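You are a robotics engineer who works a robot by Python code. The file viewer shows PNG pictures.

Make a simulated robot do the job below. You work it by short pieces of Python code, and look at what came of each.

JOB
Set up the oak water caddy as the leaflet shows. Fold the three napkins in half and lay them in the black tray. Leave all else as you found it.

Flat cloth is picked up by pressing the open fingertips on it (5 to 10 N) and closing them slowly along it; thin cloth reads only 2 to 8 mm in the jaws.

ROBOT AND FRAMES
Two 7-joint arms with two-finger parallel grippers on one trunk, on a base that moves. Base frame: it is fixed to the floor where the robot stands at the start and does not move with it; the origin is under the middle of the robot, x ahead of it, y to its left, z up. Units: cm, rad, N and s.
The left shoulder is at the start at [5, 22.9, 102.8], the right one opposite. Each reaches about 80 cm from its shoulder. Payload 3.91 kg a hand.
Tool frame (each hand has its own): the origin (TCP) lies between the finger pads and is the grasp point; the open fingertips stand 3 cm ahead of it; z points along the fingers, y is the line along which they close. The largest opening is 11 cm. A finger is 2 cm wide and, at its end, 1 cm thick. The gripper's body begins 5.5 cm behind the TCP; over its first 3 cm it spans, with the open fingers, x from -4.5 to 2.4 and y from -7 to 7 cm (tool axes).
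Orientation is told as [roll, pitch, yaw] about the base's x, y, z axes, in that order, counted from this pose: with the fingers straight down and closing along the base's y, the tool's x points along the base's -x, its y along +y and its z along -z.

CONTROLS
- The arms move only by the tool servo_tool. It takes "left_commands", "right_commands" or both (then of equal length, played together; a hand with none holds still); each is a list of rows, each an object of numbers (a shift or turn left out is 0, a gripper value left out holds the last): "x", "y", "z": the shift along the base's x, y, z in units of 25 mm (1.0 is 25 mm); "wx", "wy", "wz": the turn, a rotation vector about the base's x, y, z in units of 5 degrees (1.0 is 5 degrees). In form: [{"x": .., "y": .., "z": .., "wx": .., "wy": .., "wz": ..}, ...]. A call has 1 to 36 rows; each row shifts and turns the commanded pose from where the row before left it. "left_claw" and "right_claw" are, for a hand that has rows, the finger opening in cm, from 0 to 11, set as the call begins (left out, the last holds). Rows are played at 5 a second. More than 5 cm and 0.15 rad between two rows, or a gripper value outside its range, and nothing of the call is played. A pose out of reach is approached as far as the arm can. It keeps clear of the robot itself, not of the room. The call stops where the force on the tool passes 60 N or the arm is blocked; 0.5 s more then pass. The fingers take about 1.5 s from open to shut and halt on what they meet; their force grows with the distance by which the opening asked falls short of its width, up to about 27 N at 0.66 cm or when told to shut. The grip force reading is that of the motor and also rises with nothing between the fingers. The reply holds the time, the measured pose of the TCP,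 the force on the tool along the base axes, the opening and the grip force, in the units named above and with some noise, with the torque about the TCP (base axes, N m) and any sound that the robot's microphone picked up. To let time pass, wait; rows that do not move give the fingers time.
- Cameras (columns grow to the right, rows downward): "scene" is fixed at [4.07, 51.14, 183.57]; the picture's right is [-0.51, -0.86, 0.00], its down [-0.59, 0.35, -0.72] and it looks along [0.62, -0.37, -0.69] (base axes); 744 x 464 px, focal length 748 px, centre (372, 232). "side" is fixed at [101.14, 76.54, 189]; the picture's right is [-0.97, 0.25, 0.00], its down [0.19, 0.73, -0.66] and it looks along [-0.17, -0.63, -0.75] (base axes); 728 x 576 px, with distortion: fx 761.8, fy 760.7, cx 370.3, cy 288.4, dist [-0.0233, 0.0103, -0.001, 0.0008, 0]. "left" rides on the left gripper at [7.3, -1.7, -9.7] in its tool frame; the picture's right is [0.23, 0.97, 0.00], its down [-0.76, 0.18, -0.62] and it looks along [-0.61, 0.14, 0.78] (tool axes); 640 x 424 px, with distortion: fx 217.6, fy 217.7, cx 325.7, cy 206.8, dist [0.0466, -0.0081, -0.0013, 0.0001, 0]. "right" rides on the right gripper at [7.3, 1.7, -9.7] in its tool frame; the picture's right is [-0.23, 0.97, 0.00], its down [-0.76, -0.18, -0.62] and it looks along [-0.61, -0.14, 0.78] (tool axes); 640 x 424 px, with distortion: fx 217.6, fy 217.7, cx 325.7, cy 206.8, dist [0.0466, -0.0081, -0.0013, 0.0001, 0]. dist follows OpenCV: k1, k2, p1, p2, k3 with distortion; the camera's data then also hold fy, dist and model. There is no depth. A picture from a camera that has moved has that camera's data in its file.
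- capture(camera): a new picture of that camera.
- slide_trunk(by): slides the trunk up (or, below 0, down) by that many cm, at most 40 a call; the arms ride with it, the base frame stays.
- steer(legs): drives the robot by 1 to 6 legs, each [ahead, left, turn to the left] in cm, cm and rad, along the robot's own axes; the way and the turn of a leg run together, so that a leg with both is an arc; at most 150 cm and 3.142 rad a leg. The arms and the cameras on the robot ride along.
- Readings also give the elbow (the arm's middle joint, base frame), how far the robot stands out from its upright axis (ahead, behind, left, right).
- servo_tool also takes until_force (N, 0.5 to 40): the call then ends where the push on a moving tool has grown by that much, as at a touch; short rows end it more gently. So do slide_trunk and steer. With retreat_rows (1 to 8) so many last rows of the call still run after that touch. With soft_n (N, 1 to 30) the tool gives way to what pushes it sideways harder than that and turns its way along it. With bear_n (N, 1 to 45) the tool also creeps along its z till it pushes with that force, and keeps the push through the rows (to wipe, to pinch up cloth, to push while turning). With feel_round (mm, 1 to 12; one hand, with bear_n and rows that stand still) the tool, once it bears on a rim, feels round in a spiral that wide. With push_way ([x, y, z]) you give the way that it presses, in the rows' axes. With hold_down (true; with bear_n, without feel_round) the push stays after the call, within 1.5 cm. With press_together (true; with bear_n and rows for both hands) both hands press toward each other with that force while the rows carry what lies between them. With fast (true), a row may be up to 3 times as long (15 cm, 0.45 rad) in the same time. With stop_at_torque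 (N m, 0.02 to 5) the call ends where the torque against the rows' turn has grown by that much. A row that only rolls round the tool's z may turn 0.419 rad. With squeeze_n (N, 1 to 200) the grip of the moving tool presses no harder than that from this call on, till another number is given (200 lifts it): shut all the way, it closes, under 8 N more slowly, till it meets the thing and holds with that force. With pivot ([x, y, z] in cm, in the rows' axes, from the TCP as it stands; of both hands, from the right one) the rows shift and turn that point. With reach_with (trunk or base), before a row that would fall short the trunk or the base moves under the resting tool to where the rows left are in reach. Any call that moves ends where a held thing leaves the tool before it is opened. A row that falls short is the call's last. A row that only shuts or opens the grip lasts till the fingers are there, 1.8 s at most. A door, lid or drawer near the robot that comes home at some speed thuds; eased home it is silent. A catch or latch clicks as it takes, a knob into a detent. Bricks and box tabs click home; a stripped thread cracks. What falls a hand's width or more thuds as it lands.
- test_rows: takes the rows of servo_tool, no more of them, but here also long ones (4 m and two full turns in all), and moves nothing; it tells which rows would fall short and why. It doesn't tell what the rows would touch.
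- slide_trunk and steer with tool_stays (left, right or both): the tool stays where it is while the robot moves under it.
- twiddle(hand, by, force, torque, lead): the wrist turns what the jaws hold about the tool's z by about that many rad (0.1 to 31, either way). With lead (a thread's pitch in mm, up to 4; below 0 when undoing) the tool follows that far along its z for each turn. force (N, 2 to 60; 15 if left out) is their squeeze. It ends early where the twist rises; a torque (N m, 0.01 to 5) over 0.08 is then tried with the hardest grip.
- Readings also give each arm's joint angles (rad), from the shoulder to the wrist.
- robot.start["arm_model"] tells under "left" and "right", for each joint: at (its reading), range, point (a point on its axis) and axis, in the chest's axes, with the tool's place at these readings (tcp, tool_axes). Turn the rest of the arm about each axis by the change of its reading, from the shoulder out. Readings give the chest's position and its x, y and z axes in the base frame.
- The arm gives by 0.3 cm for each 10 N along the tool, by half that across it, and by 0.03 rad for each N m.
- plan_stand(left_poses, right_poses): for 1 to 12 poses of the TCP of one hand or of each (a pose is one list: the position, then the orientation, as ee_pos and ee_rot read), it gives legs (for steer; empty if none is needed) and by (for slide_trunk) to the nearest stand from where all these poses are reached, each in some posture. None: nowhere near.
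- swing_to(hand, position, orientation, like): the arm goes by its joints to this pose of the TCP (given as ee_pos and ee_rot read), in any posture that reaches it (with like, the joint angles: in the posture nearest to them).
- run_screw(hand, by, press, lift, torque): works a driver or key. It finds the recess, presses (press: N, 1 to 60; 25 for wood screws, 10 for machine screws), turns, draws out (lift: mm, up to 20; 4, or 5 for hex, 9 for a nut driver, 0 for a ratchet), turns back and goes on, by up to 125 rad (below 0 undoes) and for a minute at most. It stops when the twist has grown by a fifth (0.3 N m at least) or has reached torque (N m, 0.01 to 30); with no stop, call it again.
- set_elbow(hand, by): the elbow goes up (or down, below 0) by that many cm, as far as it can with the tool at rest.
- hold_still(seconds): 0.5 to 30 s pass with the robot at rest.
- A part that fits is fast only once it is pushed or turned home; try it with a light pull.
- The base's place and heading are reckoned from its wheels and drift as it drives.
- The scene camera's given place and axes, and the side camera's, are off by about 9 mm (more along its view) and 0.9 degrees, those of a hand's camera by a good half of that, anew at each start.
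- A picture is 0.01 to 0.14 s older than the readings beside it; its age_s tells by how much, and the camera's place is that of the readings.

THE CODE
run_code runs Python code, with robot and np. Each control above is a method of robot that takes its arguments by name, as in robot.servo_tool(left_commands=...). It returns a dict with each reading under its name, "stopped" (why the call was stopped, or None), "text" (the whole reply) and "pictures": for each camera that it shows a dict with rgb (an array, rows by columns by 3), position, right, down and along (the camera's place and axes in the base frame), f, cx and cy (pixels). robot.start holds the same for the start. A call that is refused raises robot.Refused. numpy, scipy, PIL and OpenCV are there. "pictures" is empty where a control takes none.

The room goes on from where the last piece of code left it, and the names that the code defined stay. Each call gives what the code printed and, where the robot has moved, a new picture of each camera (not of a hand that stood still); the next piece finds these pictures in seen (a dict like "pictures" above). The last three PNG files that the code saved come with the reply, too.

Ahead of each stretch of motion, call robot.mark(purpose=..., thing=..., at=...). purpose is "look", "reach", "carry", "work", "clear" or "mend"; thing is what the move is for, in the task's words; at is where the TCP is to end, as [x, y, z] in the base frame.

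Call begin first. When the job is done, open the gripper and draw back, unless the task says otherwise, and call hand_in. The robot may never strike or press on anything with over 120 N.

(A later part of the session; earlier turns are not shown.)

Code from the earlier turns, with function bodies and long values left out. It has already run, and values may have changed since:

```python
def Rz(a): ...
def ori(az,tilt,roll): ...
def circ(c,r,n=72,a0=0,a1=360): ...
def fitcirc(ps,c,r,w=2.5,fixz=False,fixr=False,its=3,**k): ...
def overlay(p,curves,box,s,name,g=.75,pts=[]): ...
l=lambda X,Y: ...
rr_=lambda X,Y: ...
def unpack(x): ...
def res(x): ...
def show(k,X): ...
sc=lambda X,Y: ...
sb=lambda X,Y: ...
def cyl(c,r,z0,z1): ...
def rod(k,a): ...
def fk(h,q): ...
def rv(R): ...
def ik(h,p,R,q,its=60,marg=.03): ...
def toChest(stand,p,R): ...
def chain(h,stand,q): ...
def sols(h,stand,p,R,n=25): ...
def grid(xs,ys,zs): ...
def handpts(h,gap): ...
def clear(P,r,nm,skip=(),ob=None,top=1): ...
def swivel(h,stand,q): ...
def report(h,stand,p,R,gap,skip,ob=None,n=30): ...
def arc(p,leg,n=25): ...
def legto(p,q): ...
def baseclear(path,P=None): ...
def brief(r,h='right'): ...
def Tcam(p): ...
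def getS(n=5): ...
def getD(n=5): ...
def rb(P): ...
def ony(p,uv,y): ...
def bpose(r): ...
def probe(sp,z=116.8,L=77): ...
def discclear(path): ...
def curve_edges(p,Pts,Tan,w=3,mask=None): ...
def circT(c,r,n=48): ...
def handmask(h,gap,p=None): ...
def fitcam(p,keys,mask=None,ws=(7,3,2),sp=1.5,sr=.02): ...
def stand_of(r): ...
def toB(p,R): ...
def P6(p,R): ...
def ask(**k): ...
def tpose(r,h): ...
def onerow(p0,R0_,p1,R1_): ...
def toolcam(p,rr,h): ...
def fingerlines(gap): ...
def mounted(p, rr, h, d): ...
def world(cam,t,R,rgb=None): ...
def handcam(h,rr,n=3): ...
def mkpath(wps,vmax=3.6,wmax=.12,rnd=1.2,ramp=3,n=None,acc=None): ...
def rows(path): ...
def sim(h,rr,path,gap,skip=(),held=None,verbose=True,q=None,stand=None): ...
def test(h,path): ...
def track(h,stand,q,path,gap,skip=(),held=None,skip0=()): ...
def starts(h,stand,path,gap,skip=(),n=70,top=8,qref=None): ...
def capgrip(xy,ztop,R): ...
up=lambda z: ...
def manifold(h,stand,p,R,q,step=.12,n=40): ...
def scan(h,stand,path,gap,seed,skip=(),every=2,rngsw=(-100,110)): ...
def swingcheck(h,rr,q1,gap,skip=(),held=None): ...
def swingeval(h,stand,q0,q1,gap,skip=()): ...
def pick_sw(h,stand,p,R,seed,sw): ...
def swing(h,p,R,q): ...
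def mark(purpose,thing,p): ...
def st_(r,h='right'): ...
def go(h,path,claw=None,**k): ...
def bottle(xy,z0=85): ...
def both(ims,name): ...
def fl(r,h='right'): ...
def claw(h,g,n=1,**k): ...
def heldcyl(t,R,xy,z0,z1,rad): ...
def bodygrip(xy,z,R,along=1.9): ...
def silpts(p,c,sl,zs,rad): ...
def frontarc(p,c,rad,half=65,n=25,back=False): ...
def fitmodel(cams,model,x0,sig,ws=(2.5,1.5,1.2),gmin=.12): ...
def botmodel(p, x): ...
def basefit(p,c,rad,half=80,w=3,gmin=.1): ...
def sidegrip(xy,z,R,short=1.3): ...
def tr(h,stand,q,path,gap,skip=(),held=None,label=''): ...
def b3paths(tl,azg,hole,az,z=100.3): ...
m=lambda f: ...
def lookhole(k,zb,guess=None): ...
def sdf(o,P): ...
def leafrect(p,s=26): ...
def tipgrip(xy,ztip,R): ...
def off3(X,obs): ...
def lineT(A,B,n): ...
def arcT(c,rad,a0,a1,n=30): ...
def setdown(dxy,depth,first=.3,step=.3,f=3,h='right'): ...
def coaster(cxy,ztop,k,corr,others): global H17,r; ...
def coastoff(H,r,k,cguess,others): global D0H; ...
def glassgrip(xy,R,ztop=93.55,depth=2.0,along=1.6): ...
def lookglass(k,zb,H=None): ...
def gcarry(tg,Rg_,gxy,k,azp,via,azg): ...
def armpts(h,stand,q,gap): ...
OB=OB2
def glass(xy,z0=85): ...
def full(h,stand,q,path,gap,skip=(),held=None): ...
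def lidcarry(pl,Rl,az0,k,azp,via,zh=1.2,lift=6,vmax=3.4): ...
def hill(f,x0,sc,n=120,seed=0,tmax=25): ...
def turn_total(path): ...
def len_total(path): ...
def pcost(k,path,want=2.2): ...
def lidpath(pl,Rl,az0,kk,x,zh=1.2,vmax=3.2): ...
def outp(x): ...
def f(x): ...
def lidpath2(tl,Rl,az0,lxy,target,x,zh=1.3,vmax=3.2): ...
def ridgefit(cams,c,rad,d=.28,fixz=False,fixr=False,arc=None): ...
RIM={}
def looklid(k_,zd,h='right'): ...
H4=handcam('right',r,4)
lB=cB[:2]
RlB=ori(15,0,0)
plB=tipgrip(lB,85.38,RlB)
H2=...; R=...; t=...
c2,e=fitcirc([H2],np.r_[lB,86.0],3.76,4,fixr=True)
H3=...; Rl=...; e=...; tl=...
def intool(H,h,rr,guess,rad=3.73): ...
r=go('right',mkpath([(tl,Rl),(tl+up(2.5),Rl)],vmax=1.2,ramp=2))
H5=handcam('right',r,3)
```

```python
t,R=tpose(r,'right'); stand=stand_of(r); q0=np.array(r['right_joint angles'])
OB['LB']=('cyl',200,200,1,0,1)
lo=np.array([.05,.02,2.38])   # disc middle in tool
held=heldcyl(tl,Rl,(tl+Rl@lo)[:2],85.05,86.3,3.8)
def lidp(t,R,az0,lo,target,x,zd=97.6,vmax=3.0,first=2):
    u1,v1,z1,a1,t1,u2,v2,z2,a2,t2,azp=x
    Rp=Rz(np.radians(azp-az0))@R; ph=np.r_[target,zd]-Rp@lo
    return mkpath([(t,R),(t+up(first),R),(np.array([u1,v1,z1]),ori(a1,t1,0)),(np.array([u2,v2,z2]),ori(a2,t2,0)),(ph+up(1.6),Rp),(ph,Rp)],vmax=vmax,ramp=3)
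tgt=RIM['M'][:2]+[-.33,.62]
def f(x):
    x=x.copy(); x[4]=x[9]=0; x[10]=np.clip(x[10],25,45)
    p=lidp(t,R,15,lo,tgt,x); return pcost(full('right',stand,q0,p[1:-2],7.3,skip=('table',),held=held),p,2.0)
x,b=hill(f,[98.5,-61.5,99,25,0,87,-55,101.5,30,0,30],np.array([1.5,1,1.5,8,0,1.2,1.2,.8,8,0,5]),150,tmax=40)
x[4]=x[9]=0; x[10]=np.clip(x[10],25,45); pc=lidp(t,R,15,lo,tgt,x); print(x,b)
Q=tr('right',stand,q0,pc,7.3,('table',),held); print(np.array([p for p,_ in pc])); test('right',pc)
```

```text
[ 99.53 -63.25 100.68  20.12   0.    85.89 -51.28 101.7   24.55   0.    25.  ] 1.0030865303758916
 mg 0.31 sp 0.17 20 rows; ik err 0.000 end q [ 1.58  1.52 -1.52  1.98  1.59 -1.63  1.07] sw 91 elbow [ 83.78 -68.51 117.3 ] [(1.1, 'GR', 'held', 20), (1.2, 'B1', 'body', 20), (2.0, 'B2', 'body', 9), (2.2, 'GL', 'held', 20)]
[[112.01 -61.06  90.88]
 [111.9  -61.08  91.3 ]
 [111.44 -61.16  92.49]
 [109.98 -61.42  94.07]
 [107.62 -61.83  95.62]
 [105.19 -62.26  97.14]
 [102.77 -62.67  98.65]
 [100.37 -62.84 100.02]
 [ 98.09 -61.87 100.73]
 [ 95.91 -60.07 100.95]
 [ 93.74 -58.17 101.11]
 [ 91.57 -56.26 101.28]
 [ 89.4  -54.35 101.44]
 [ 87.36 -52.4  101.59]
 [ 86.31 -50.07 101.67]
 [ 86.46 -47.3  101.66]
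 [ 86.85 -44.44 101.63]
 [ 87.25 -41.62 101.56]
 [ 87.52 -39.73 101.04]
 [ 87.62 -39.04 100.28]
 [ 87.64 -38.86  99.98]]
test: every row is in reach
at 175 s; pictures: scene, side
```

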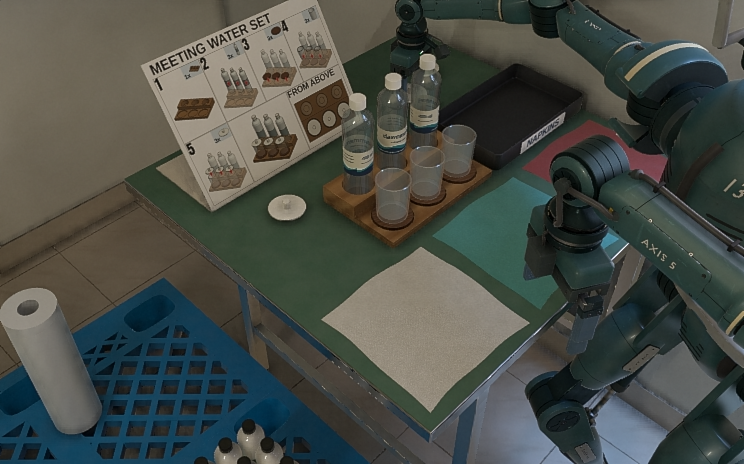

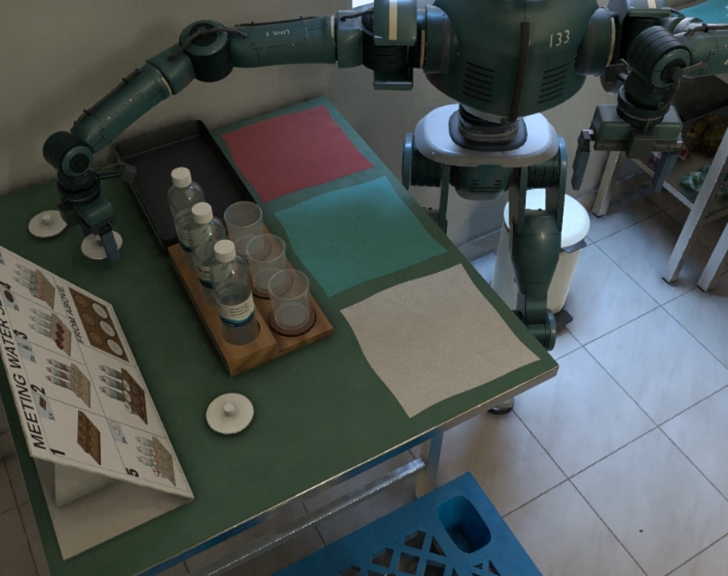

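```python
mark('carry','lid',pc[-1][0]-up(1.7))
r=go('right',pc); st_(r,'right')
H5=handcam('right',r,3); print(intool(H5,'right',r,np.array([0,0,2.3])))
x_,Dn,Sn=looklid('M',97.5)
```

```text
right stop: None | t 179.4 | T [ 87.63 -38.9   99.93] z [-0.0, -0.004, -1.0] gap 7.31 grip 8.0 F [ 0.19 -0.05  0.  ] M [0.01 0.03 0.01] 
   q [ 1.55  1.53 -1.49  1.98  1.59 -1.63  1.07] sw 92 elbow [ 83.69 -68.63 117.2 ] stand [ 32.88 -49.21  60.27 117.15]
   ["right joints allow a turn about the tool's z of: [1.92, -4.014]"]
(array([0.03, 0.02, 2.41]), np.float64(0.018420598703974122))
lid [ 87.7  -39.33  97.55   3.76] 0.03758541083232579 off from rim [-0.22  0.17]
at 179 s; pictures: scene, right, side, b.png
```

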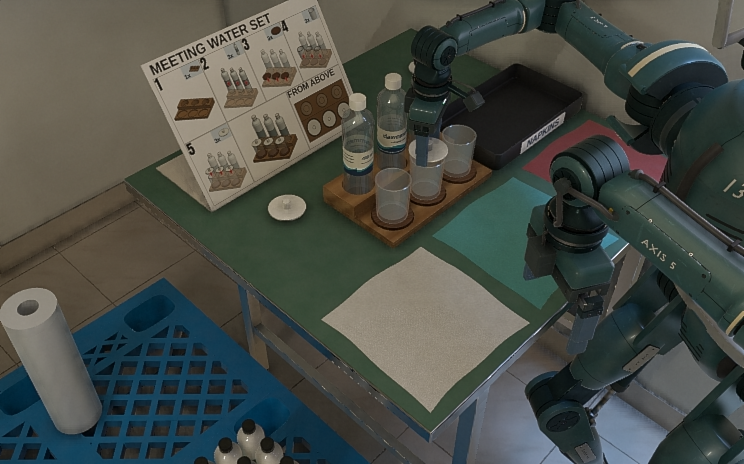

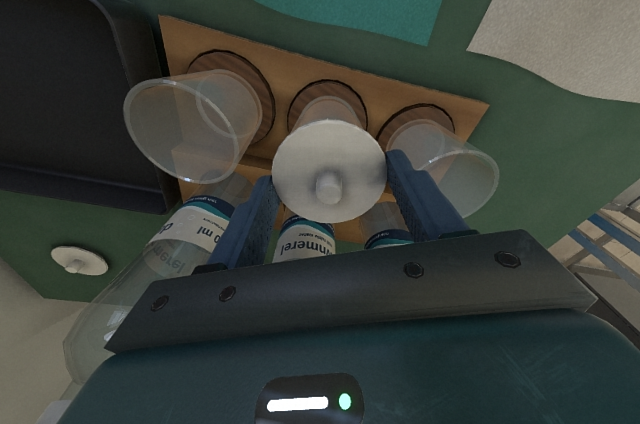

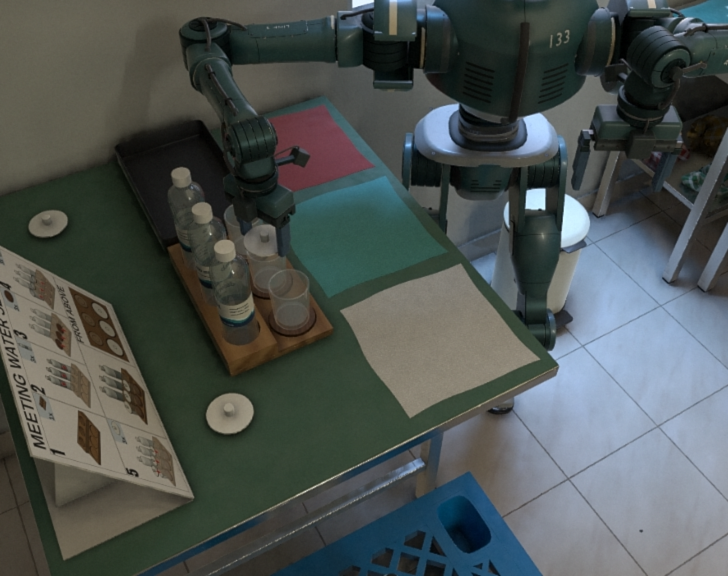

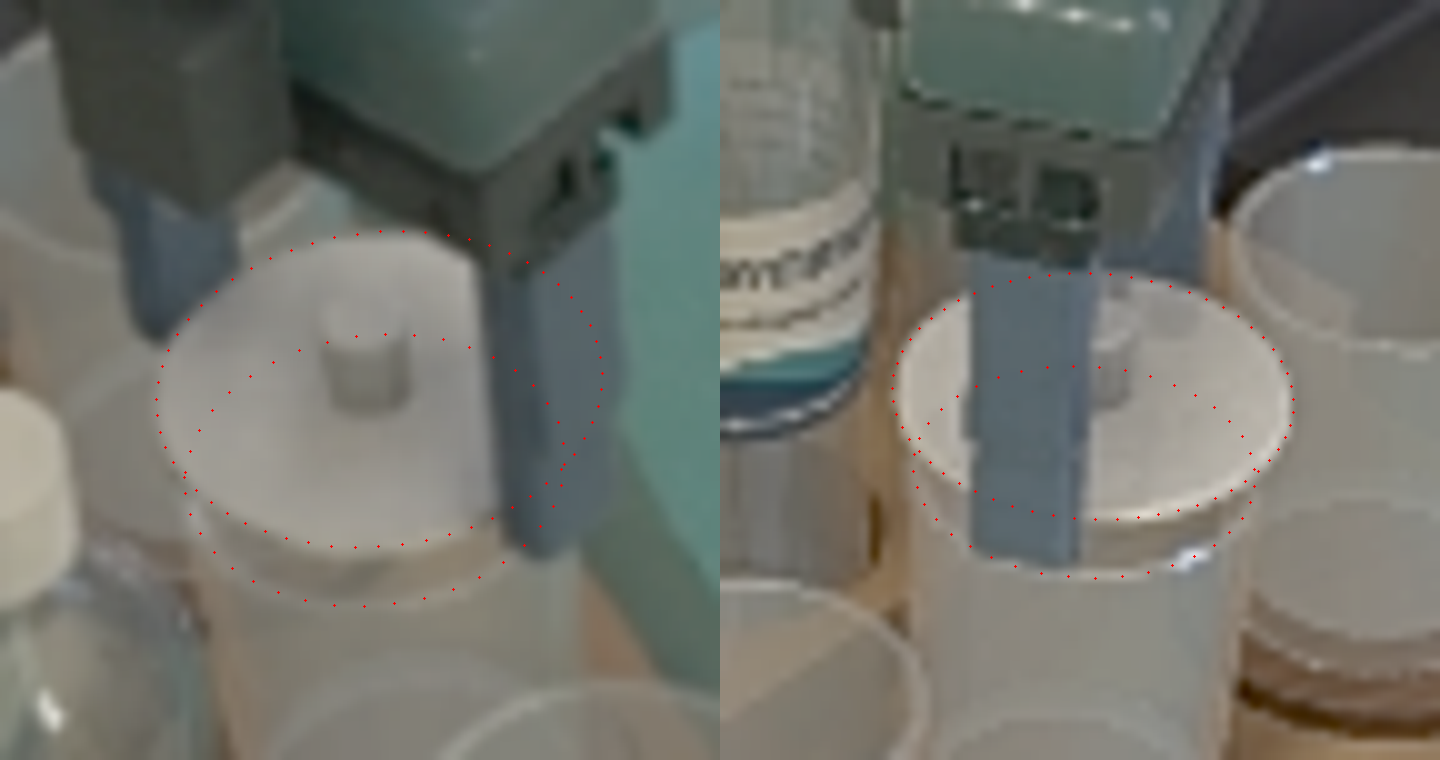

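```python
t,R=tpose(r,'right'); lidc=t+R@np.array([.03,.02,2.41]); print('lid told',lidc)
ds=[]
for k_ in 'LR':
    x2,e=ridgefit([H5],np.r_[RIM[k_][:2]+[-.2,.5],95.6],3.245,d=.2,fixr=True); print(k_,x2,e,x2[:3]-RIM[k_][:3]); ds.append(x2[:3]-RIM[k_][:3])
print('rim M told',RIM['M'][:3]+np.mean(ds,0),'shift',(RIM['M'][:3]+np.mean(ds,0)-lidc))
overlay(H5,[circ(RIM[k_][:3]+d_,3.245,50) for k_,d_ in zip('LR',ds)],(110,60,510,240),4,'a.png',g=.7);
```

```text
lid told [ 87.6  -38.91  97.52]
L [ 87.65 -29.43  95.58   3.24] 0.5215909394927979 [-0.3   0.61  0.04]
R [ 87.83 -48.53  95.6    3.25] 0.9869215196586363 [-0.26  0.55  0.07]
rim M told [ 87.64 -38.92  95.58] shift [ 0.04 -0.02 -1.94]
at 179 s; pictures: a.png
```

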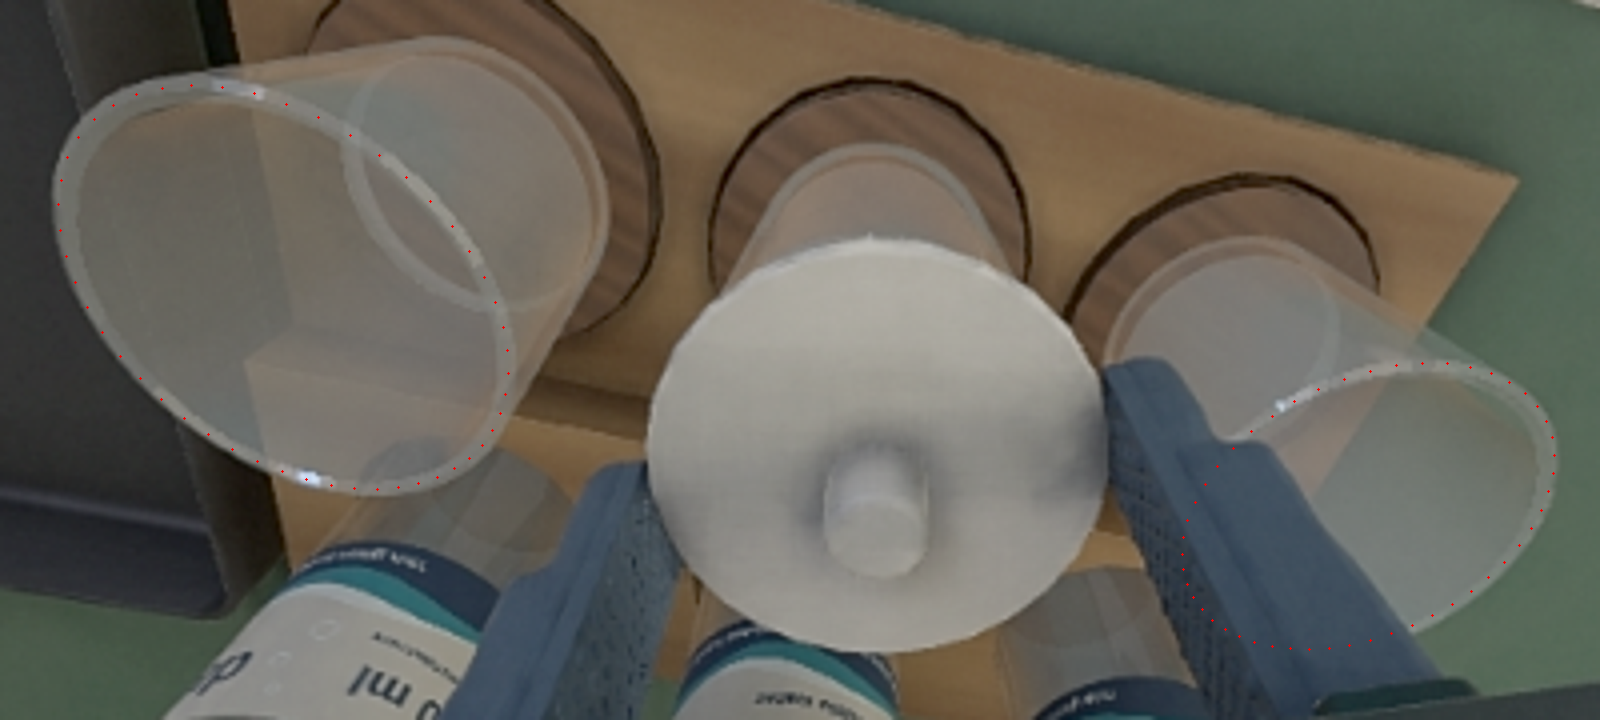

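```python
r=setdown([.1,-.07],2.3,first=.45,step=.3,f=2.0)
H6=handcam('right',r,3); print(intool(H6,'right',r,np.array([0,0,2.3])))
x_,Dn,Sn=looklid('M',95.9)
```

```text
right stop: stopped in row 7 (right hand): the force on the tool changed by as much as was asked; the commanded pose now lies on the row's line, as far along as the tool got | t 181.3 | T [ 87.7  -38.99  98.22] z [-0.002, -0.005, -1.0] gap 7.31 grip 7.7 F [ 0.19 -0.05  0.7 ] M [-0.03  0.01  0.  ] 
   q [ 1.51  1.53 -1.51  1.98  1.57 -1.58  1.06] sw 90 elbow [ 83.65 -68.73 117.  ] stand [ 32.86 -49.22  60.27 117.14]
   ["right joints allow a turn about the tool's z of: [1.92, -4.014]"]
went down 1.710000000000008
(array([0.03, 0.02, 2.43]), np.float64(0.018115660875602978))
lid [ 87.86 -39.46  95.78   3.76] 0.0418606584069785 off from rim [-0.06  0.04]
at 181 s; pictures: scene, right, side, b.png
```

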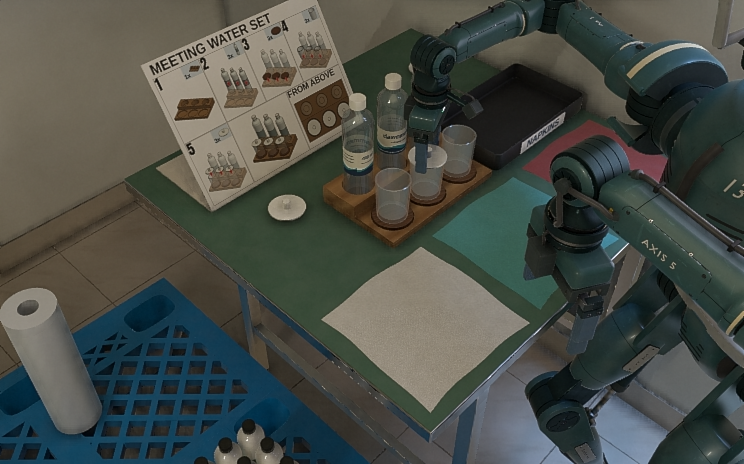

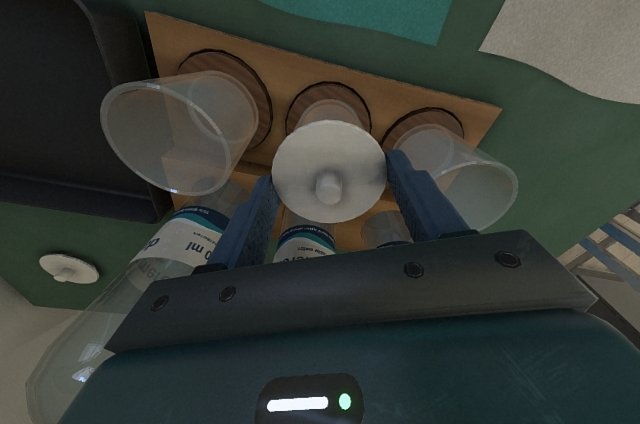

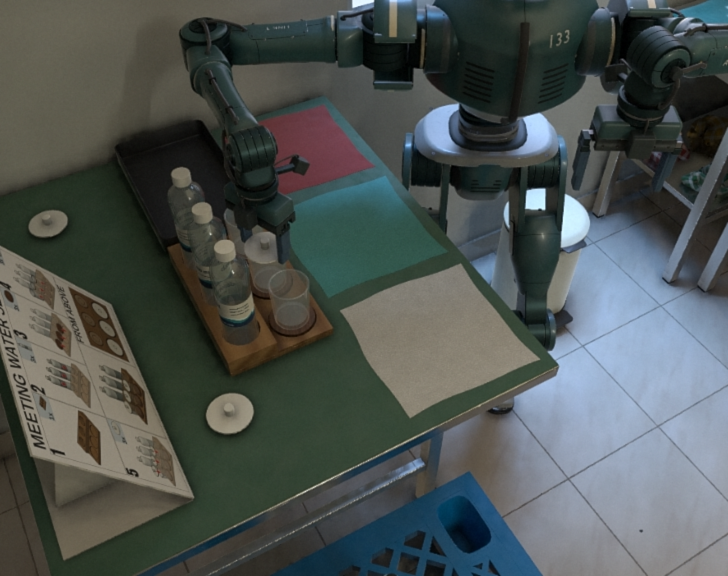

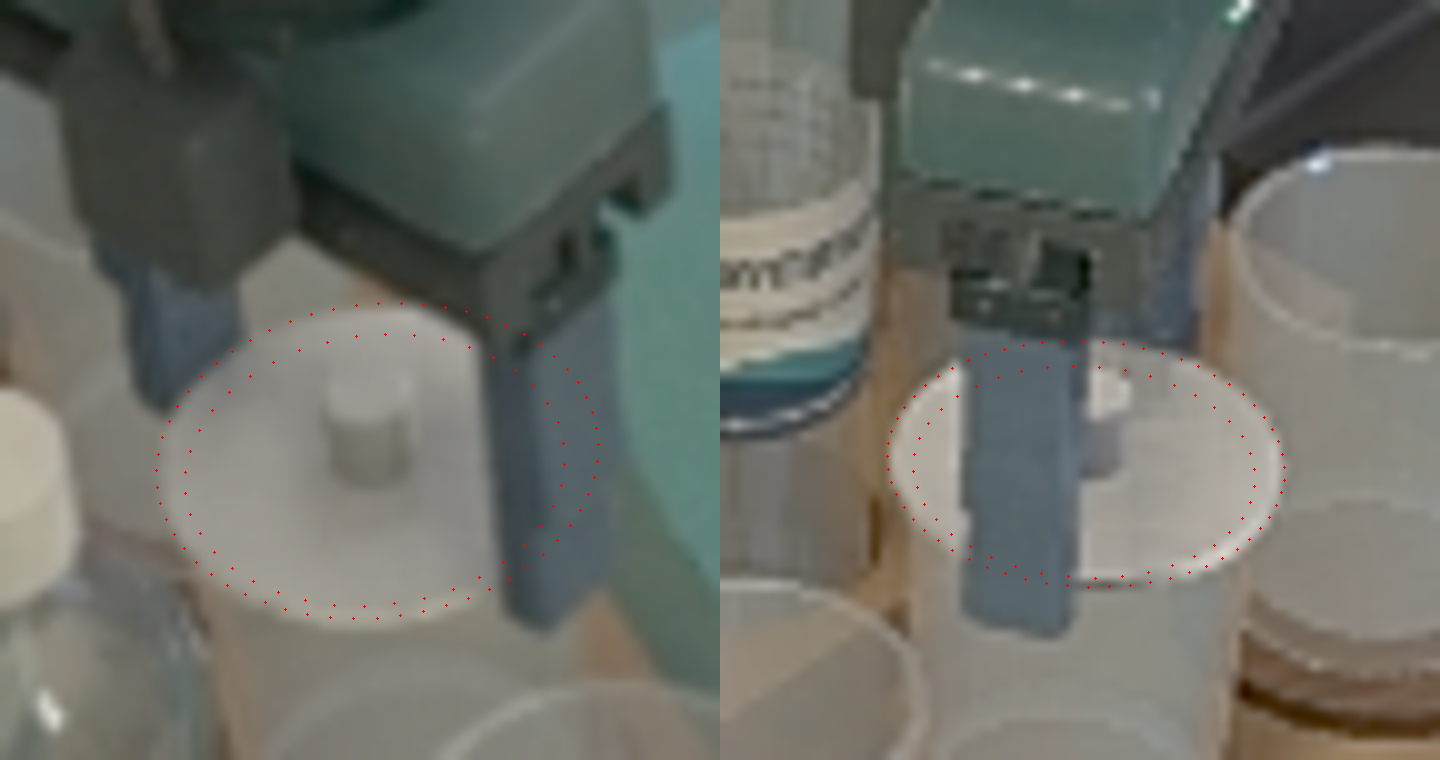

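```python
t,R=tpose(r,'right'); stand=stand_of(r); q0=np.array(r['right_joint angles'])
OB['lidM']=('cyl',*RIM['M'][:2],3.76,95.55,96.0); OB['knobM']=('cyl',*RIM['M'][:2],.8,96,97.7)
OB['GM']=('cyl',*RIM['R'][:2],3.4,87,95.6); OB['GR']=('cyl',*RIM['M'][:2],3.4,87,95.6); OB['GL']=('cyl',*RIM['L'][:2],3.4,87,95.6)
lA=np.array([119.52,-74.12])
def discgrip(xy,R,zc=85.33,fx=.4):
    "TCP so that the low tip corner is at zc and the disc middle lies fx toward the near (+x) edge of the pads"
    hx=R[:,0].copy(); hx[2]=0; hx/=np.linalg.norm(hx)
    return tipgrip(np.array(xy)-fx*hx[:2],zc+abs(R[2,0]),R)
for tilt,az in [(19,-15),(21,-15),(23,-15),(25,-15),(21,-25),(23,-25)]:
    RlA=ori(az,tilt,0); plA=discgrip(lA,RlA)
    p=mkpath([(t,R),(t+up(4),R),(np.array([85.9,-51.3,102.3]),ori(24,0,0)),(np.array([98.5,-62.5,101]),ori(15,2,0)),(plA+up(4.5),RlA),(plA,RlA)])
    k=full('right',stand,q0,p[:],8.6,skip=('LA','table','lidM','GR','B1'))
    print(tilt,az,plA,None if k is None else (k['mg'],k['sp'],k['cl'],k['Q'][-1]))
RlA=ori(-15,22,0); plA=discgrip(lA,RlA); loA=(np.r_[lA,86]-plA)@RlA; print(loA)
for azp in [-40,-30,-20,20,30,40]:
    Rp=ori(azp,22,0); ph=np.r_[RIM['R'][:2]+[-.28,.57],95.8]-Rp@loA
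    q,e=ik('right',*toChest(stand,ph,Rp),np.array([1.7,1.8,-1.65,2.3,1.25,-1.7,1.6]),60)
    P,rad,nm=armpts('right',stand,q,8.2); print(azp,e,q,clear(P,rad,nm,('table','GM'),top=3))
```

```text
19 -15 [118.96 -73.97  88.49] (np.float64(0.27), np.float64(0.34), (1.3, 'GL', 'finger', 0), array([ 1.2 ,  1.41, -2.11,  0.3 ,  2.41, -0.94,  0.11]))
21 -15 [118.87 -73.95  88.49] (np.float64(0.31), np.float64(0.26), (1.3, 'GL', 'finger', 0), array([ 1.38,  1.49, -2.18,  0.47,  2.23, -0.86,  0.21]))
23 -15 [118.77 -73.92  88.48] (np.float64(0.31), np.float64(0.21), (1.3, 'GL', 'finger', 0), array([ 1.48,  1.54, -2.2 ,  0.58,  2.07, -0.81,  0.3 ]))
25 -15 [118.68 -73.9   88.47] (np.float64(0.31), np.float64(0.17), (1.3, 'GL', 'finger', 0), array([ 1.54,  1.59, -2.19,  0.67,  1.94, -0.77,  0.38]))
21 -25 [118.91 -73.83  88.49] (np.float64(0.31), np.float64(0.24), (1.3, 'GL', 'finger', 0), array([ 1.32,  1.46, -2.1 ,  0.45,  2.12, -0.9 ,  0.44]))
23 -25 [118.82 -73.79  88.48] (np.float64(0.31), np.float64(0.2), (1.3, 'GL', 'finger', 0), array([ 1.41,  1.51, -2.12,  0.56,  1.98, -0.85,  0.54]))
[0.26 0.   2.58]
-40 0.00011421828067711745 [ 1.67  1.71 -1.71  2.27  1.25 -1.81  2.28] [(1.9, 'lidM', 'finger'), (2.4, 'GR', 'finger'), (2.9, 'B2', 'finger')]
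-30 4.749577784750898e-06 [ 1.67  1.75 -1.71  2.31  1.2  -1.76  2.11] [(1.4, 'lidM', 'finger'), (1.9, 'GR', 'finger'), (3.2, 'knobM', 'finger')]
-20 6.297344688269592e-05 [ 1.67  1.8  -1.71  2.35  1.17 -1.7   1.93] [(1.1, 'lidM', 'finger'), (1.5, 'GR', 'finger'), (2.8, 'knobM', 'finger')]
20 1.1825915942895555e-05 [ 1.68  2.02 -1.7   2.4   1.17 -1.41  1.11] [(0.8, 'lidM', 'finger'), (1.3, 'GR', 'finger'), (3.3, 'wall', 'elbow')]
30 4.5630741407693053e-07 [ 1.68  2.07 -1.69  2.39  1.22 -1.34  0.88] [(1.2, 'lidM', 'finger'), (1.6, 'GR', 'finger'), (2.4, 'wall', 'elbow')]
40 1.7414939202903353e-05 [ 1.68  2.1  -1.69  2.37  1.28 -1.28  0.65] [(1.8, 'lidM', 'finger'), (1.8, 'wall', 'elbow'), (2.2, 'GR', 'finger')]
at 181 s; pictures: none, as the robot has not moved
```

```python
RlA=ori(-20,23,0); plA=discgrip(lA,RlA); hov=plA+up(4.5)
def outp(x):
    u2,v2,z2,a2,u1,v1,z1,a1,t1=x
    return mkpath([(t,R),(t+up(4.2),R),(np.array([u2,v2,z2]),ori(a2,0,0)),(np.array([u1,v1,z1]),ori(a1,t1,0)),(hov,RlA)],vmax=3.6,ramp=3)
def f(x):
    p=outp(x); k=full('right',stand,q0,p[3:],8.4,skip=('LA','table')); return pcost(k,p,2.0)
x,b=hill(f,[86,-51,102.5,22,98.5,-62.5,101,12,3],np.array([1,1,.7,6,1.5,1,1,8,3]),160,tmax=40)
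p=outp(x); print(x,b); Q=tr('right',stand,q0,p,8.4,('table',)); 
for i,q in enumerate(Q): 
    P,rad,nm=armpts('right',stand,q,8.4); print(i,p[i][0],clear(P,rad,nm,('table',),top=3))
test('right',p+mkpath([p[-1],(plA,RlA)])[1:])
```

```text
[ 87.9  -52.4  103.37  23.6   96.54 -61.04 101.48  17.03   2.08] 1.4600765111408587
 mg 0.27 sp 0.18 19 rows; ik err 0.000 end q [ 1.6   1.62 -1.95  0.67  1.66 -0.99  0.49] sw 70 elbow [ 82.34 -71.39 116.4 ] [(0.3, 'lidM', 'finger', 0), (0.7, 'GR', 'finger', 0), (1.0, 'B1', 'body', 0), (1.3, 'GM', 'finger', 0)]
0 [ 87.7  -38.99  98.22] [(0.3, 'lidM', 'finger'), (0.7, 'GR', 'finger'), (1.0, 'B1', 'body')]
1 [ 87.7  -39.02  98.78] [(0.3, 'lidM', 'finger'), (0.8, 'GR', 'finger'), (1.0, 'B1', 'body')]
2 [ 87.7  -39.23 100.37] [(1.3, 'B1', 'body'), (1.4, 'lidM', 'finger'), (1.9, 'GR', 'finger')]
3 [ 87.72 -40.54 102.12] [(2.5, 'B1', 'body'), (2.5, 'knobM', 'finger'), (3.0, 'lidM', 'finger')]
4 [ 87.77 -43.7  102.74] [(2.0, 'knobM', 'finger'), (2.3, 'B2', 'body'), (3.6, 'lidM', 'finger')]
5 [ 87.83 -47.25 103.  ] [(2.0, 'B2', 'body'), (3.7, 'knobM', 'finger'), (3.9, 'lidM', 'finger')]
6 [ 88.08 -50.72 103.19] [(2.6, 'B2', 'body'), (4.5, 'GM', 'finger'), (5.3, 'lidM', 'finger')]
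7 [ 89.42 -53.71 103.02] [(2.5, 'B2', 'body'), (4.0, 'wall', 'elbow'), (4.3, 'GM', 'finger')]
8 [ 91.77 -56.27 102.52] [(2.2, 'B2', 'body'), (3.2, 'wall', 'elbow'), (3.9, 'GM', 'finger')]
9 [ 94.27 -58.75 101.96] [(2.2, 'B2', 'body'), (2.8, 'wall', 'elbow'), (5.1, 'GM', 'finger')]
10 [ 96.88 -61.02 101.26] [(2.7, 'wall', 'elbow'), (2.8, 'B2', 'body'), (7.7, 'GM', 'finger')]
11 [ 99.73 -62.87 100.25] [(3.0, 'wall', 'elbow'), (4.6, 'B2', 'body'), (7.8, 'tray', 'finger')]
12 [102.66 -64.56  99.14] [(3.4, 'wall', 'elbow'), (6.5, 'B2', 'body'), (6.6, 'tray', 'finger')]
13 [105.59 -66.25  98.02] [(4.1, 'wall', 'elbow'), (6.5, 'tray', 'finger'), (8.7, 'B2', 'body')]
14 [108.53 -67.94  96.9 ] [(5.0, 'wall', 'elbow'), (7.9, 'tray', 'finger'), (8.7, 'LA', 'finger')]
15 [111.46 -69.63  95.78] [(6.2, 'LA', 'finger'), (6.3, 'wall', 'elbow'), (9.7, 'tray', 'finger')]
16 [114.39 -71.32  94.66] [(4.2, 'LA', 'finger'), (8.0, 'wall', 'elbow'), (10.6, 'tray', 'cam')]
17 [116.84 -72.73  93.73] [(2.9, 'LA', 'finger'), (9.9, 'tray', 'cam'), (10.1, 'wall', 'elbow')]
18 [118.31 -73.57  93.17] [(2.3, 'LA', 'finger'), (9.9, 'tray', 'cam'), (9.9, 'wall', 'body')]
19 [118.79 -73.86  92.98] [(2.1, 'LA', 'finger'), (9.6, 'wall', 'body'), (9.9, 'tray', 'cam')]
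test: every row is in reach
at 181 s; pictures: scene, side
```

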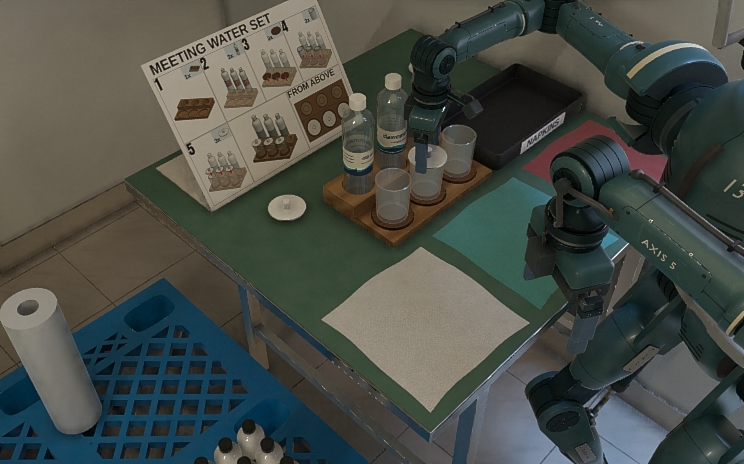

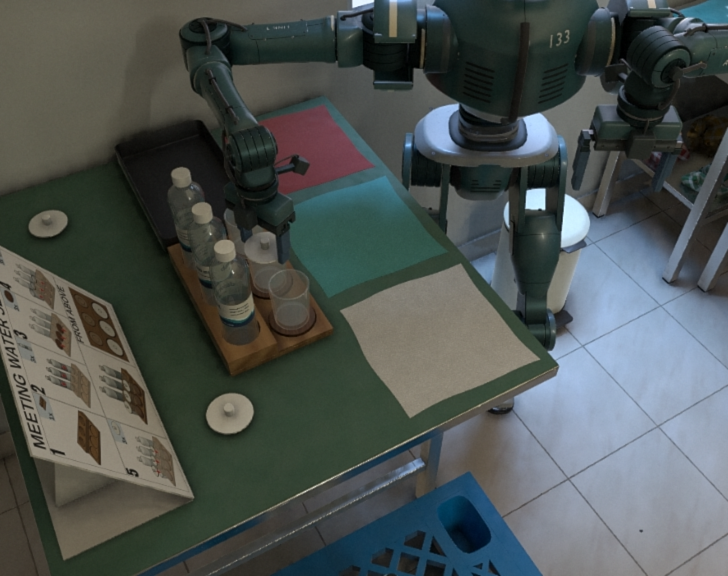

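```python
mark('clear','lid',t+up(4.2))
r=claw('right',8.6); st_(r,'right')
t,R=tpose(r,'right'); p=outp(x)
mark('reach','lid',plA)
r=go('right',p); st_(r,'right')
H1=handcam('right',r,4)
cA,e=fitcirc([H1],np.r_[lA,86.0],3.73,4,fixr=True); print(cA,e, fitcirc([H1],np.r_[lA,86.0],3.73,4,fixz=True))
```

```text
right stop: None | t 181.9 | T [ 87.7  -38.99  98.22] z [-0.002, -0.005, -1.0] gap 8.6 grip 0.1 F [0.03 0.1  0.1 ] M [-0.01 -0.01  0.01] 
   q [ 1.51  1.53 -1.51  1.98  1.57 -1.58  1.06] sw 90 elbow [ 83.65 -68.73 117.  ] stand [ 32.88 -49.21  60.27 117.15]
   ['left_mean force: [0.43, -0.35, 0.38]', 'right_mean force: [0.16, 0.01, 0.19]', "right joints allow a turn about the tool's z of: [1.92, -4.014]"]
right stop: None | t 186.2 | T [118.8  -73.86  93.02] z [0.369, -0.133, -0.92] gap 8.6 grip 0.1 F [0.12 0.07 0.1 ] M [0.   0.01 0.  ] 
   q [ 1.57  1.62 -1.92  0.67  1.66 -0.99  0.49] sw 70 elbow [ 82.29 -71.49 116.4 ] stand [ 32.86 -49.22  60.27 117.13]
   ["right joints allow a turn about the tool's z of: [2.443, -3.491]"]
[119.39 -74.2   86.04   3.73] 0.03031088933522653 (array([119.43, -74.21,  86.  ,   3.74]), np.float64(0.03144649860886357))
at 186 s; pictures: scene, right, side
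```

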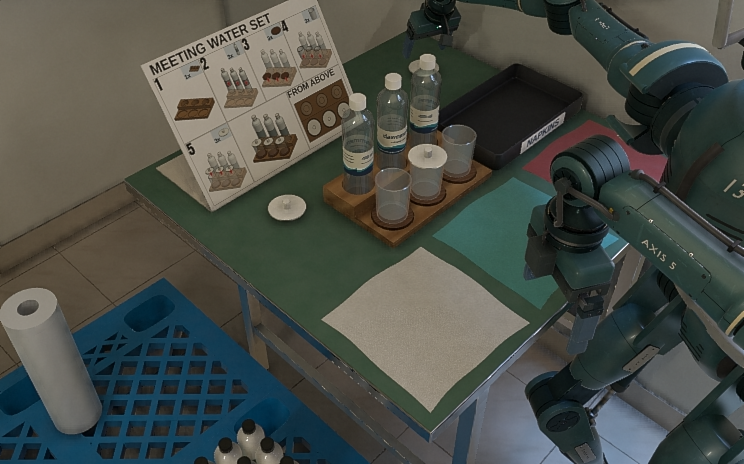

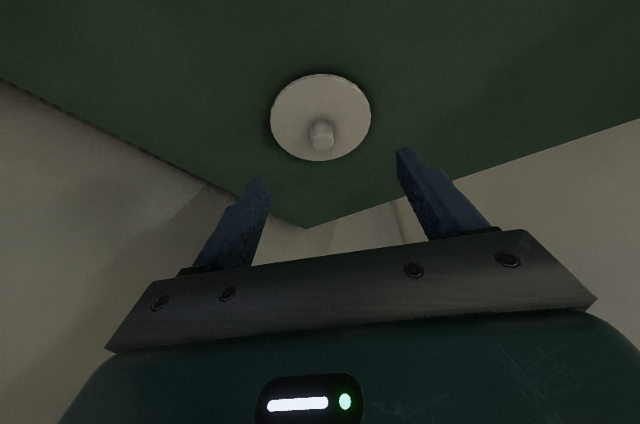

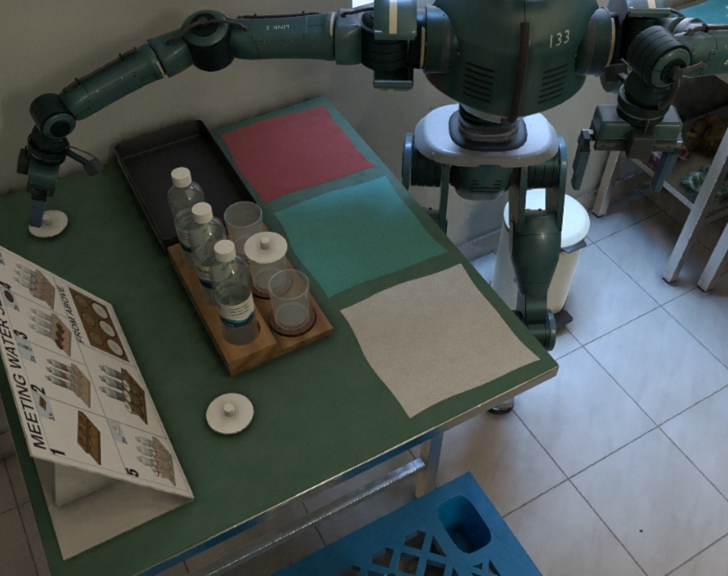

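```python
t,R=tpose(r,'right'); lA=np.array([119.41,-74.21]); plA=discgrip(lA,RlA,zc=85.22,fx=.35)
mark('reach','lid',plA)
r=go('right',mkpath([(t,R),(plA+up(1.5),RlA),(plA,RlA)],vmax=1.7,ramp=2),claw=9.0); st_(r,'right')
H2=handcam('right',r,3); io,e=intool(H2,'right',r,np.array([.2,0,2.6])); print(io,e)
t,R=tpose(r,'right'); c2,e=fitcirc([H2],np.r_[lA,86.0],3.73,4,fixr=True); print(c2,(c2[:3]-t)@R)
if abs(io[1])<.4 and io[2]<2.7 and abs(io[0])<.6 and r['right_force'][2]<2:
    r=claw('right',0,squeeze_n=10); st_(r,'right')
    tl,Rl=tpose(r,'right'); H3=handcam('right',r,3); lo,e=intool(H3,'right',r,io); print(lo,e)
```

```text
right stop: None | t 187.5 | T [118.6  -73.96  88.38] z [0.369, -0.134, -0.92] gap 9.01 grip 0.0 F [ 0.34 -0.29  0.1 ] M [0.04 0.05 0.01] 
   q [ 1.4   1.55 -2.09  0.6   1.99 -0.83  0.44] sw 51 elbow [ 83.21 -69.56 115.7 ] stand [ 32.86 -49.22  60.27 117.13]
   ["right joints allow a turn about the tool's z of: [2.443, -3.316]"]
[0.32 0.03 2.29] 0.041841049776710326
[119.18 -74.14  86.14   3.73] [0.32 0.03 2.3 ]
right stop: None | t 189.4 | T [118.61 -73.93  88.38] z [0.369, -0.134, -0.92] gap 7.24 grip 8.1 F [-0.08 -0.29  0.  ] M [ 0.04 -0.    0.01] 
   q [ 1.4   1.54 -2.09  0.6   1.98 -0.83  0.44] sw 51 elbow [ 83.21 -69.56 115.7 ] stand [ 32.88 -49.21  60.27 117.13]
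   ['left_mean force: [0.34, 0.03, 0.85]', 'right_mean force: [0.23, -0.19, 0.06]', "right joints allow a turn about the tool's z of: [2.443, -3.316]"]
[0.32 0.07 2.27] 0.039235430088612855
at 189 s; pictures: scene, right, side
```

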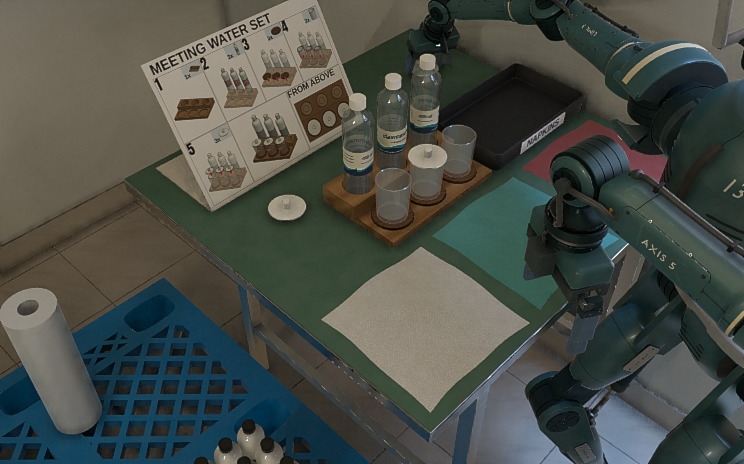

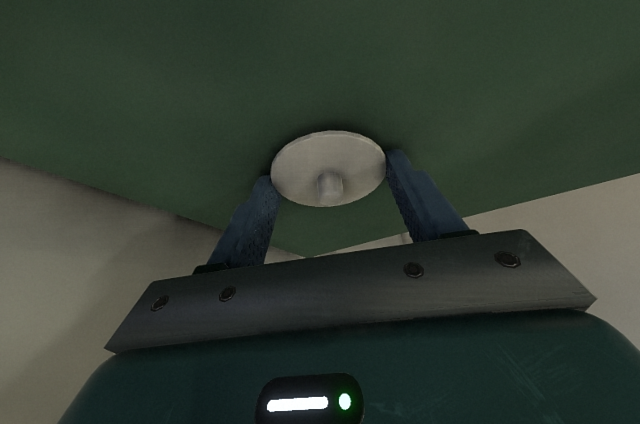

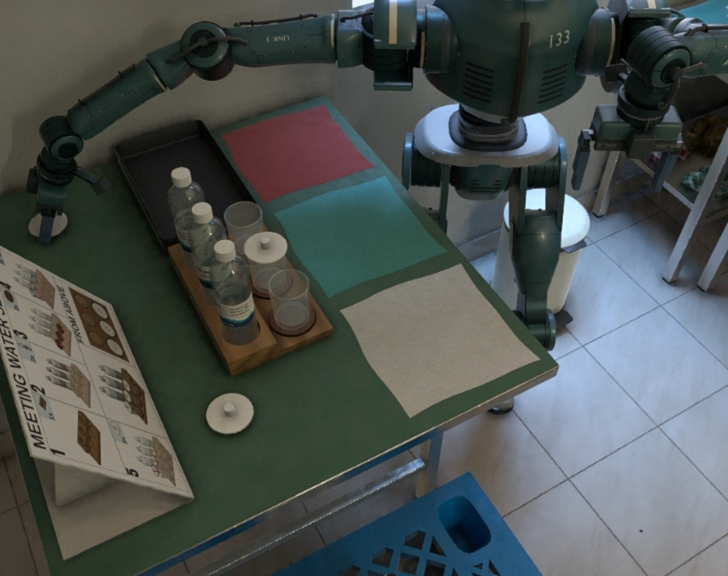

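```python
t,R=tpose(r,'right'); stand=stand_of(r); q0=np.array(r['right_joint angles'])
OB['LA']=('cyl',200,200,1,0,1)
lo=np.array([.27,.04,2.42]); held=heldcyl(tl,Rl,(tl+Rl@lo)[:2],85.05,86.3,3.8)
tgt=RIM['R'][:2]+[-.24,.53]
def f(x):
    x=x.copy(); x[10]=np.clip(x[10],-40,-22)
    p=lidp(t,R,-20,lo,tgt,x,first=3); return pcost(full('right',stand,q0,p[2:-2],7.3,skip=('table',),held=held),p,2.0)
x,b=hill(f,[97.5,-61.5,100,0,9,88.5,-54,101.5,-10,12,-25],np.array([1.5,1,1.5,8,3,1.2,1.2,.8,8,3,5]),220,tmax=60)
x[10]=np.clip(x[10],-40,-22); pc=lidp(t,R,-20,lo,tgt,x,first=3); print(x,b)
Q=tr('right',stand,q0,pc,7.3,('table',),held); print(np.c_[np.array([p for p,_ in pc]),Q]); test('right',pc)
```

```text
[ 98.12 -62.34 101.28 -10.21   8.3   87.63 -54.09 101.4  -15.81  14.75 -30.22] 1.8400566680017638
 mg 0.18 sp 0.21 20 rows; ik err 0.000 end q [ 1.5   1.75 -1.5   2.32  1.24 -1.78  2.11] sw 89 elbow [ 80.32 -74.55 117.51] [(1.0, 'GM', 'held', 20), (1.8, 'B2', 'body', 13), (1.8, 'lidM', 'held', 20), (1.8, 'wall', 'elbow', 13)]
[[118.61 -73.93  88.38   1.4    1.55  -2.09   0.6    1.98  -0.83   0.44]
 [118.57 -73.91  88.85   1.42   1.56  -2.07   0.62   1.94  -0.84   0.46]
 [118.35 -73.79  90.17   1.49   1.6   -2.01   0.67   1.8   -0.89   0.5 ]
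 [117.25 -73.17  91.82   1.56   1.68  -1.92   0.81   1.61  -0.98   0.57]
 [115.02 -71.9   93.11   1.58   1.78  -1.82   1.     1.48  -1.08   0.65]
 [112.63 -70.55  94.27   1.58   1.85  -1.75   1.16   1.42  -1.17   0.71]
 [110.24 -69.2   95.42   1.58   1.91  -1.69   1.3    1.39  -1.24   0.76]
 [107.84 -67.84  96.58   1.58   1.96  -1.64   1.42   1.38  -1.32   0.8 ]
 [105.45 -66.48  97.74   1.57   2.    -1.6    1.53   1.39  -1.39   0.84]
 [103.05 -65.13  98.89   1.57   2.03  -1.56   1.63   1.41  -1.45   0.88]
 [100.66 -63.77 100.04   1.58   2.06  -1.52   1.73   1.43  -1.52   0.92]
 [ 98.28 -62.32 100.97   1.58   2.08  -1.49   1.82   1.46  -1.57   0.98]
 [ 95.92 -60.6  101.29   1.58   2.1   -1.48   1.94   1.45  -1.59   1.09]
 [ 93.57 -58.76 101.33   1.58   2.1   -1.48   2.06   1.43  -1.6    1.22]
 [ 91.22 -56.92 101.36   1.58   2.1   -1.47   2.17   1.41  -1.61   1.35]
 [ 89.01 -55.04 101.38   1.57   2.07  -1.47   2.26   1.39  -1.64   1.5 ]
 [ 87.71 -52.92 101.42   1.56   1.99  -1.46   2.32   1.35  -1.68   1.69]
 [ 87.39 -50.59 101.43   1.54   1.88  -1.46   2.33   1.31  -1.75   1.9 ]
 [ 87.27 -48.97 100.99   1.52   1.79  -1.47   2.32   1.27  -1.79   2.04]
 [ 87.23 -48.38 100.24   1.51   1.76  -1.49   2.32   1.25  -1.79   2.1 ]
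 [ 87.22 -48.23  99.93   1.5    1.75  -1.5    2.32   1.24  -1.78   2.11]]
test: every row is in reach
at 189 s; pictures: scene, side
```

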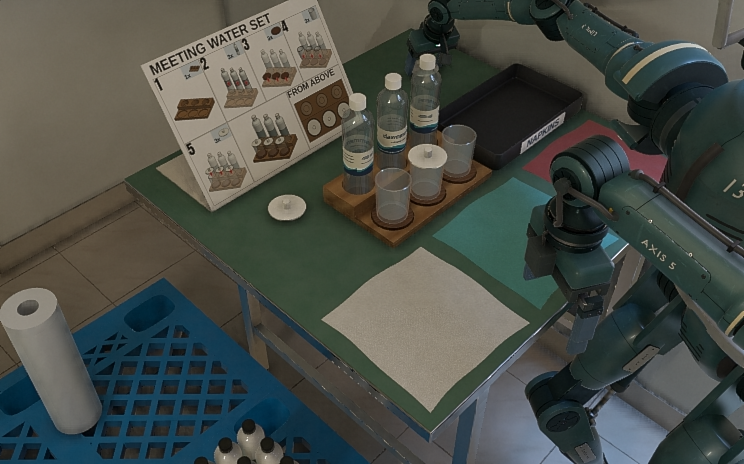

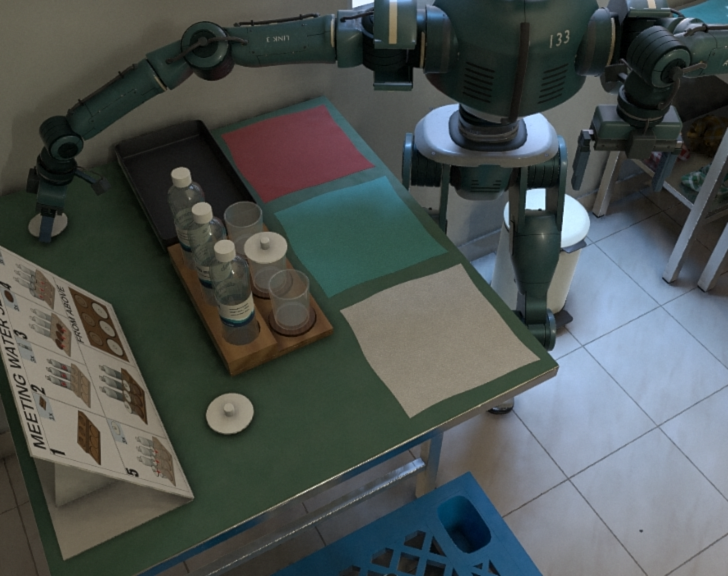

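```python
mark('carry','lid',pc[-1][0]-up(1.7))
r=go('right',pc); st_(r,'right')
H5=handcam('right',r,3); io,e=intool(H5,'right',r,lo); print(io,e)
t,R=tpose(r,'right'); print('lid told',t+R@io, t+R@lo)
x2,e=ridgefit([H5],np.r_[RIM['L'][:2]+[-.2,.5],95.6],3.245,d=.2,fixr=True); print('L',x2[:3]-RIM['L'][:3],e)
x2,e=fitcirc([H5],np.r_[RIM['M'][:2]+[-.25,.55],95.8],3.73,4,fixr=True); print('lidM',x2,x2[:2]-RIM['M'][:2],e)
x_,Dn,Sn=looklid('R',97.5)
```

```text
right stop: stopped in row 5 (right hand): the held thing left the tool; the commanded pose is now the measured one | t 190.9 | T [114.6  -71.57  93.27] z [0.325, -0.112, -0.939] gap 5.95 grip 0.1 F [ 0.14 -0.66 -0.3 ] M [0.06 0.   0.02] 
   q [ 1.58  1.79 -1.8   1.02  1.46 -1.1   0.67] sw 79 elbow [ 79.51 -75.62 116.49] stand [ 32.88 -49.19  60.27 116.99]
   ["right joints allow a turn about the tool's z of: [2.269, -3.665]"]
[-0.15 -0.06  3.12] 0.02629980798037268
lid told [115.73 -72.02  90.4 ] [115.16 -71.73  90.9 ]
L [-0.17  0.27  0.25] 0.018483436631717934
lidM [ 88.66 -40.73  96.1    3.73] [ 0.74 -1.23] 0.17854587535488456
lid [ 87.94 -48.96  97.35   3.76] 0.08730746811304023 off from rim [-0.15  0.12]
at 194 s; pictures: scene, right, side, b.png
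```

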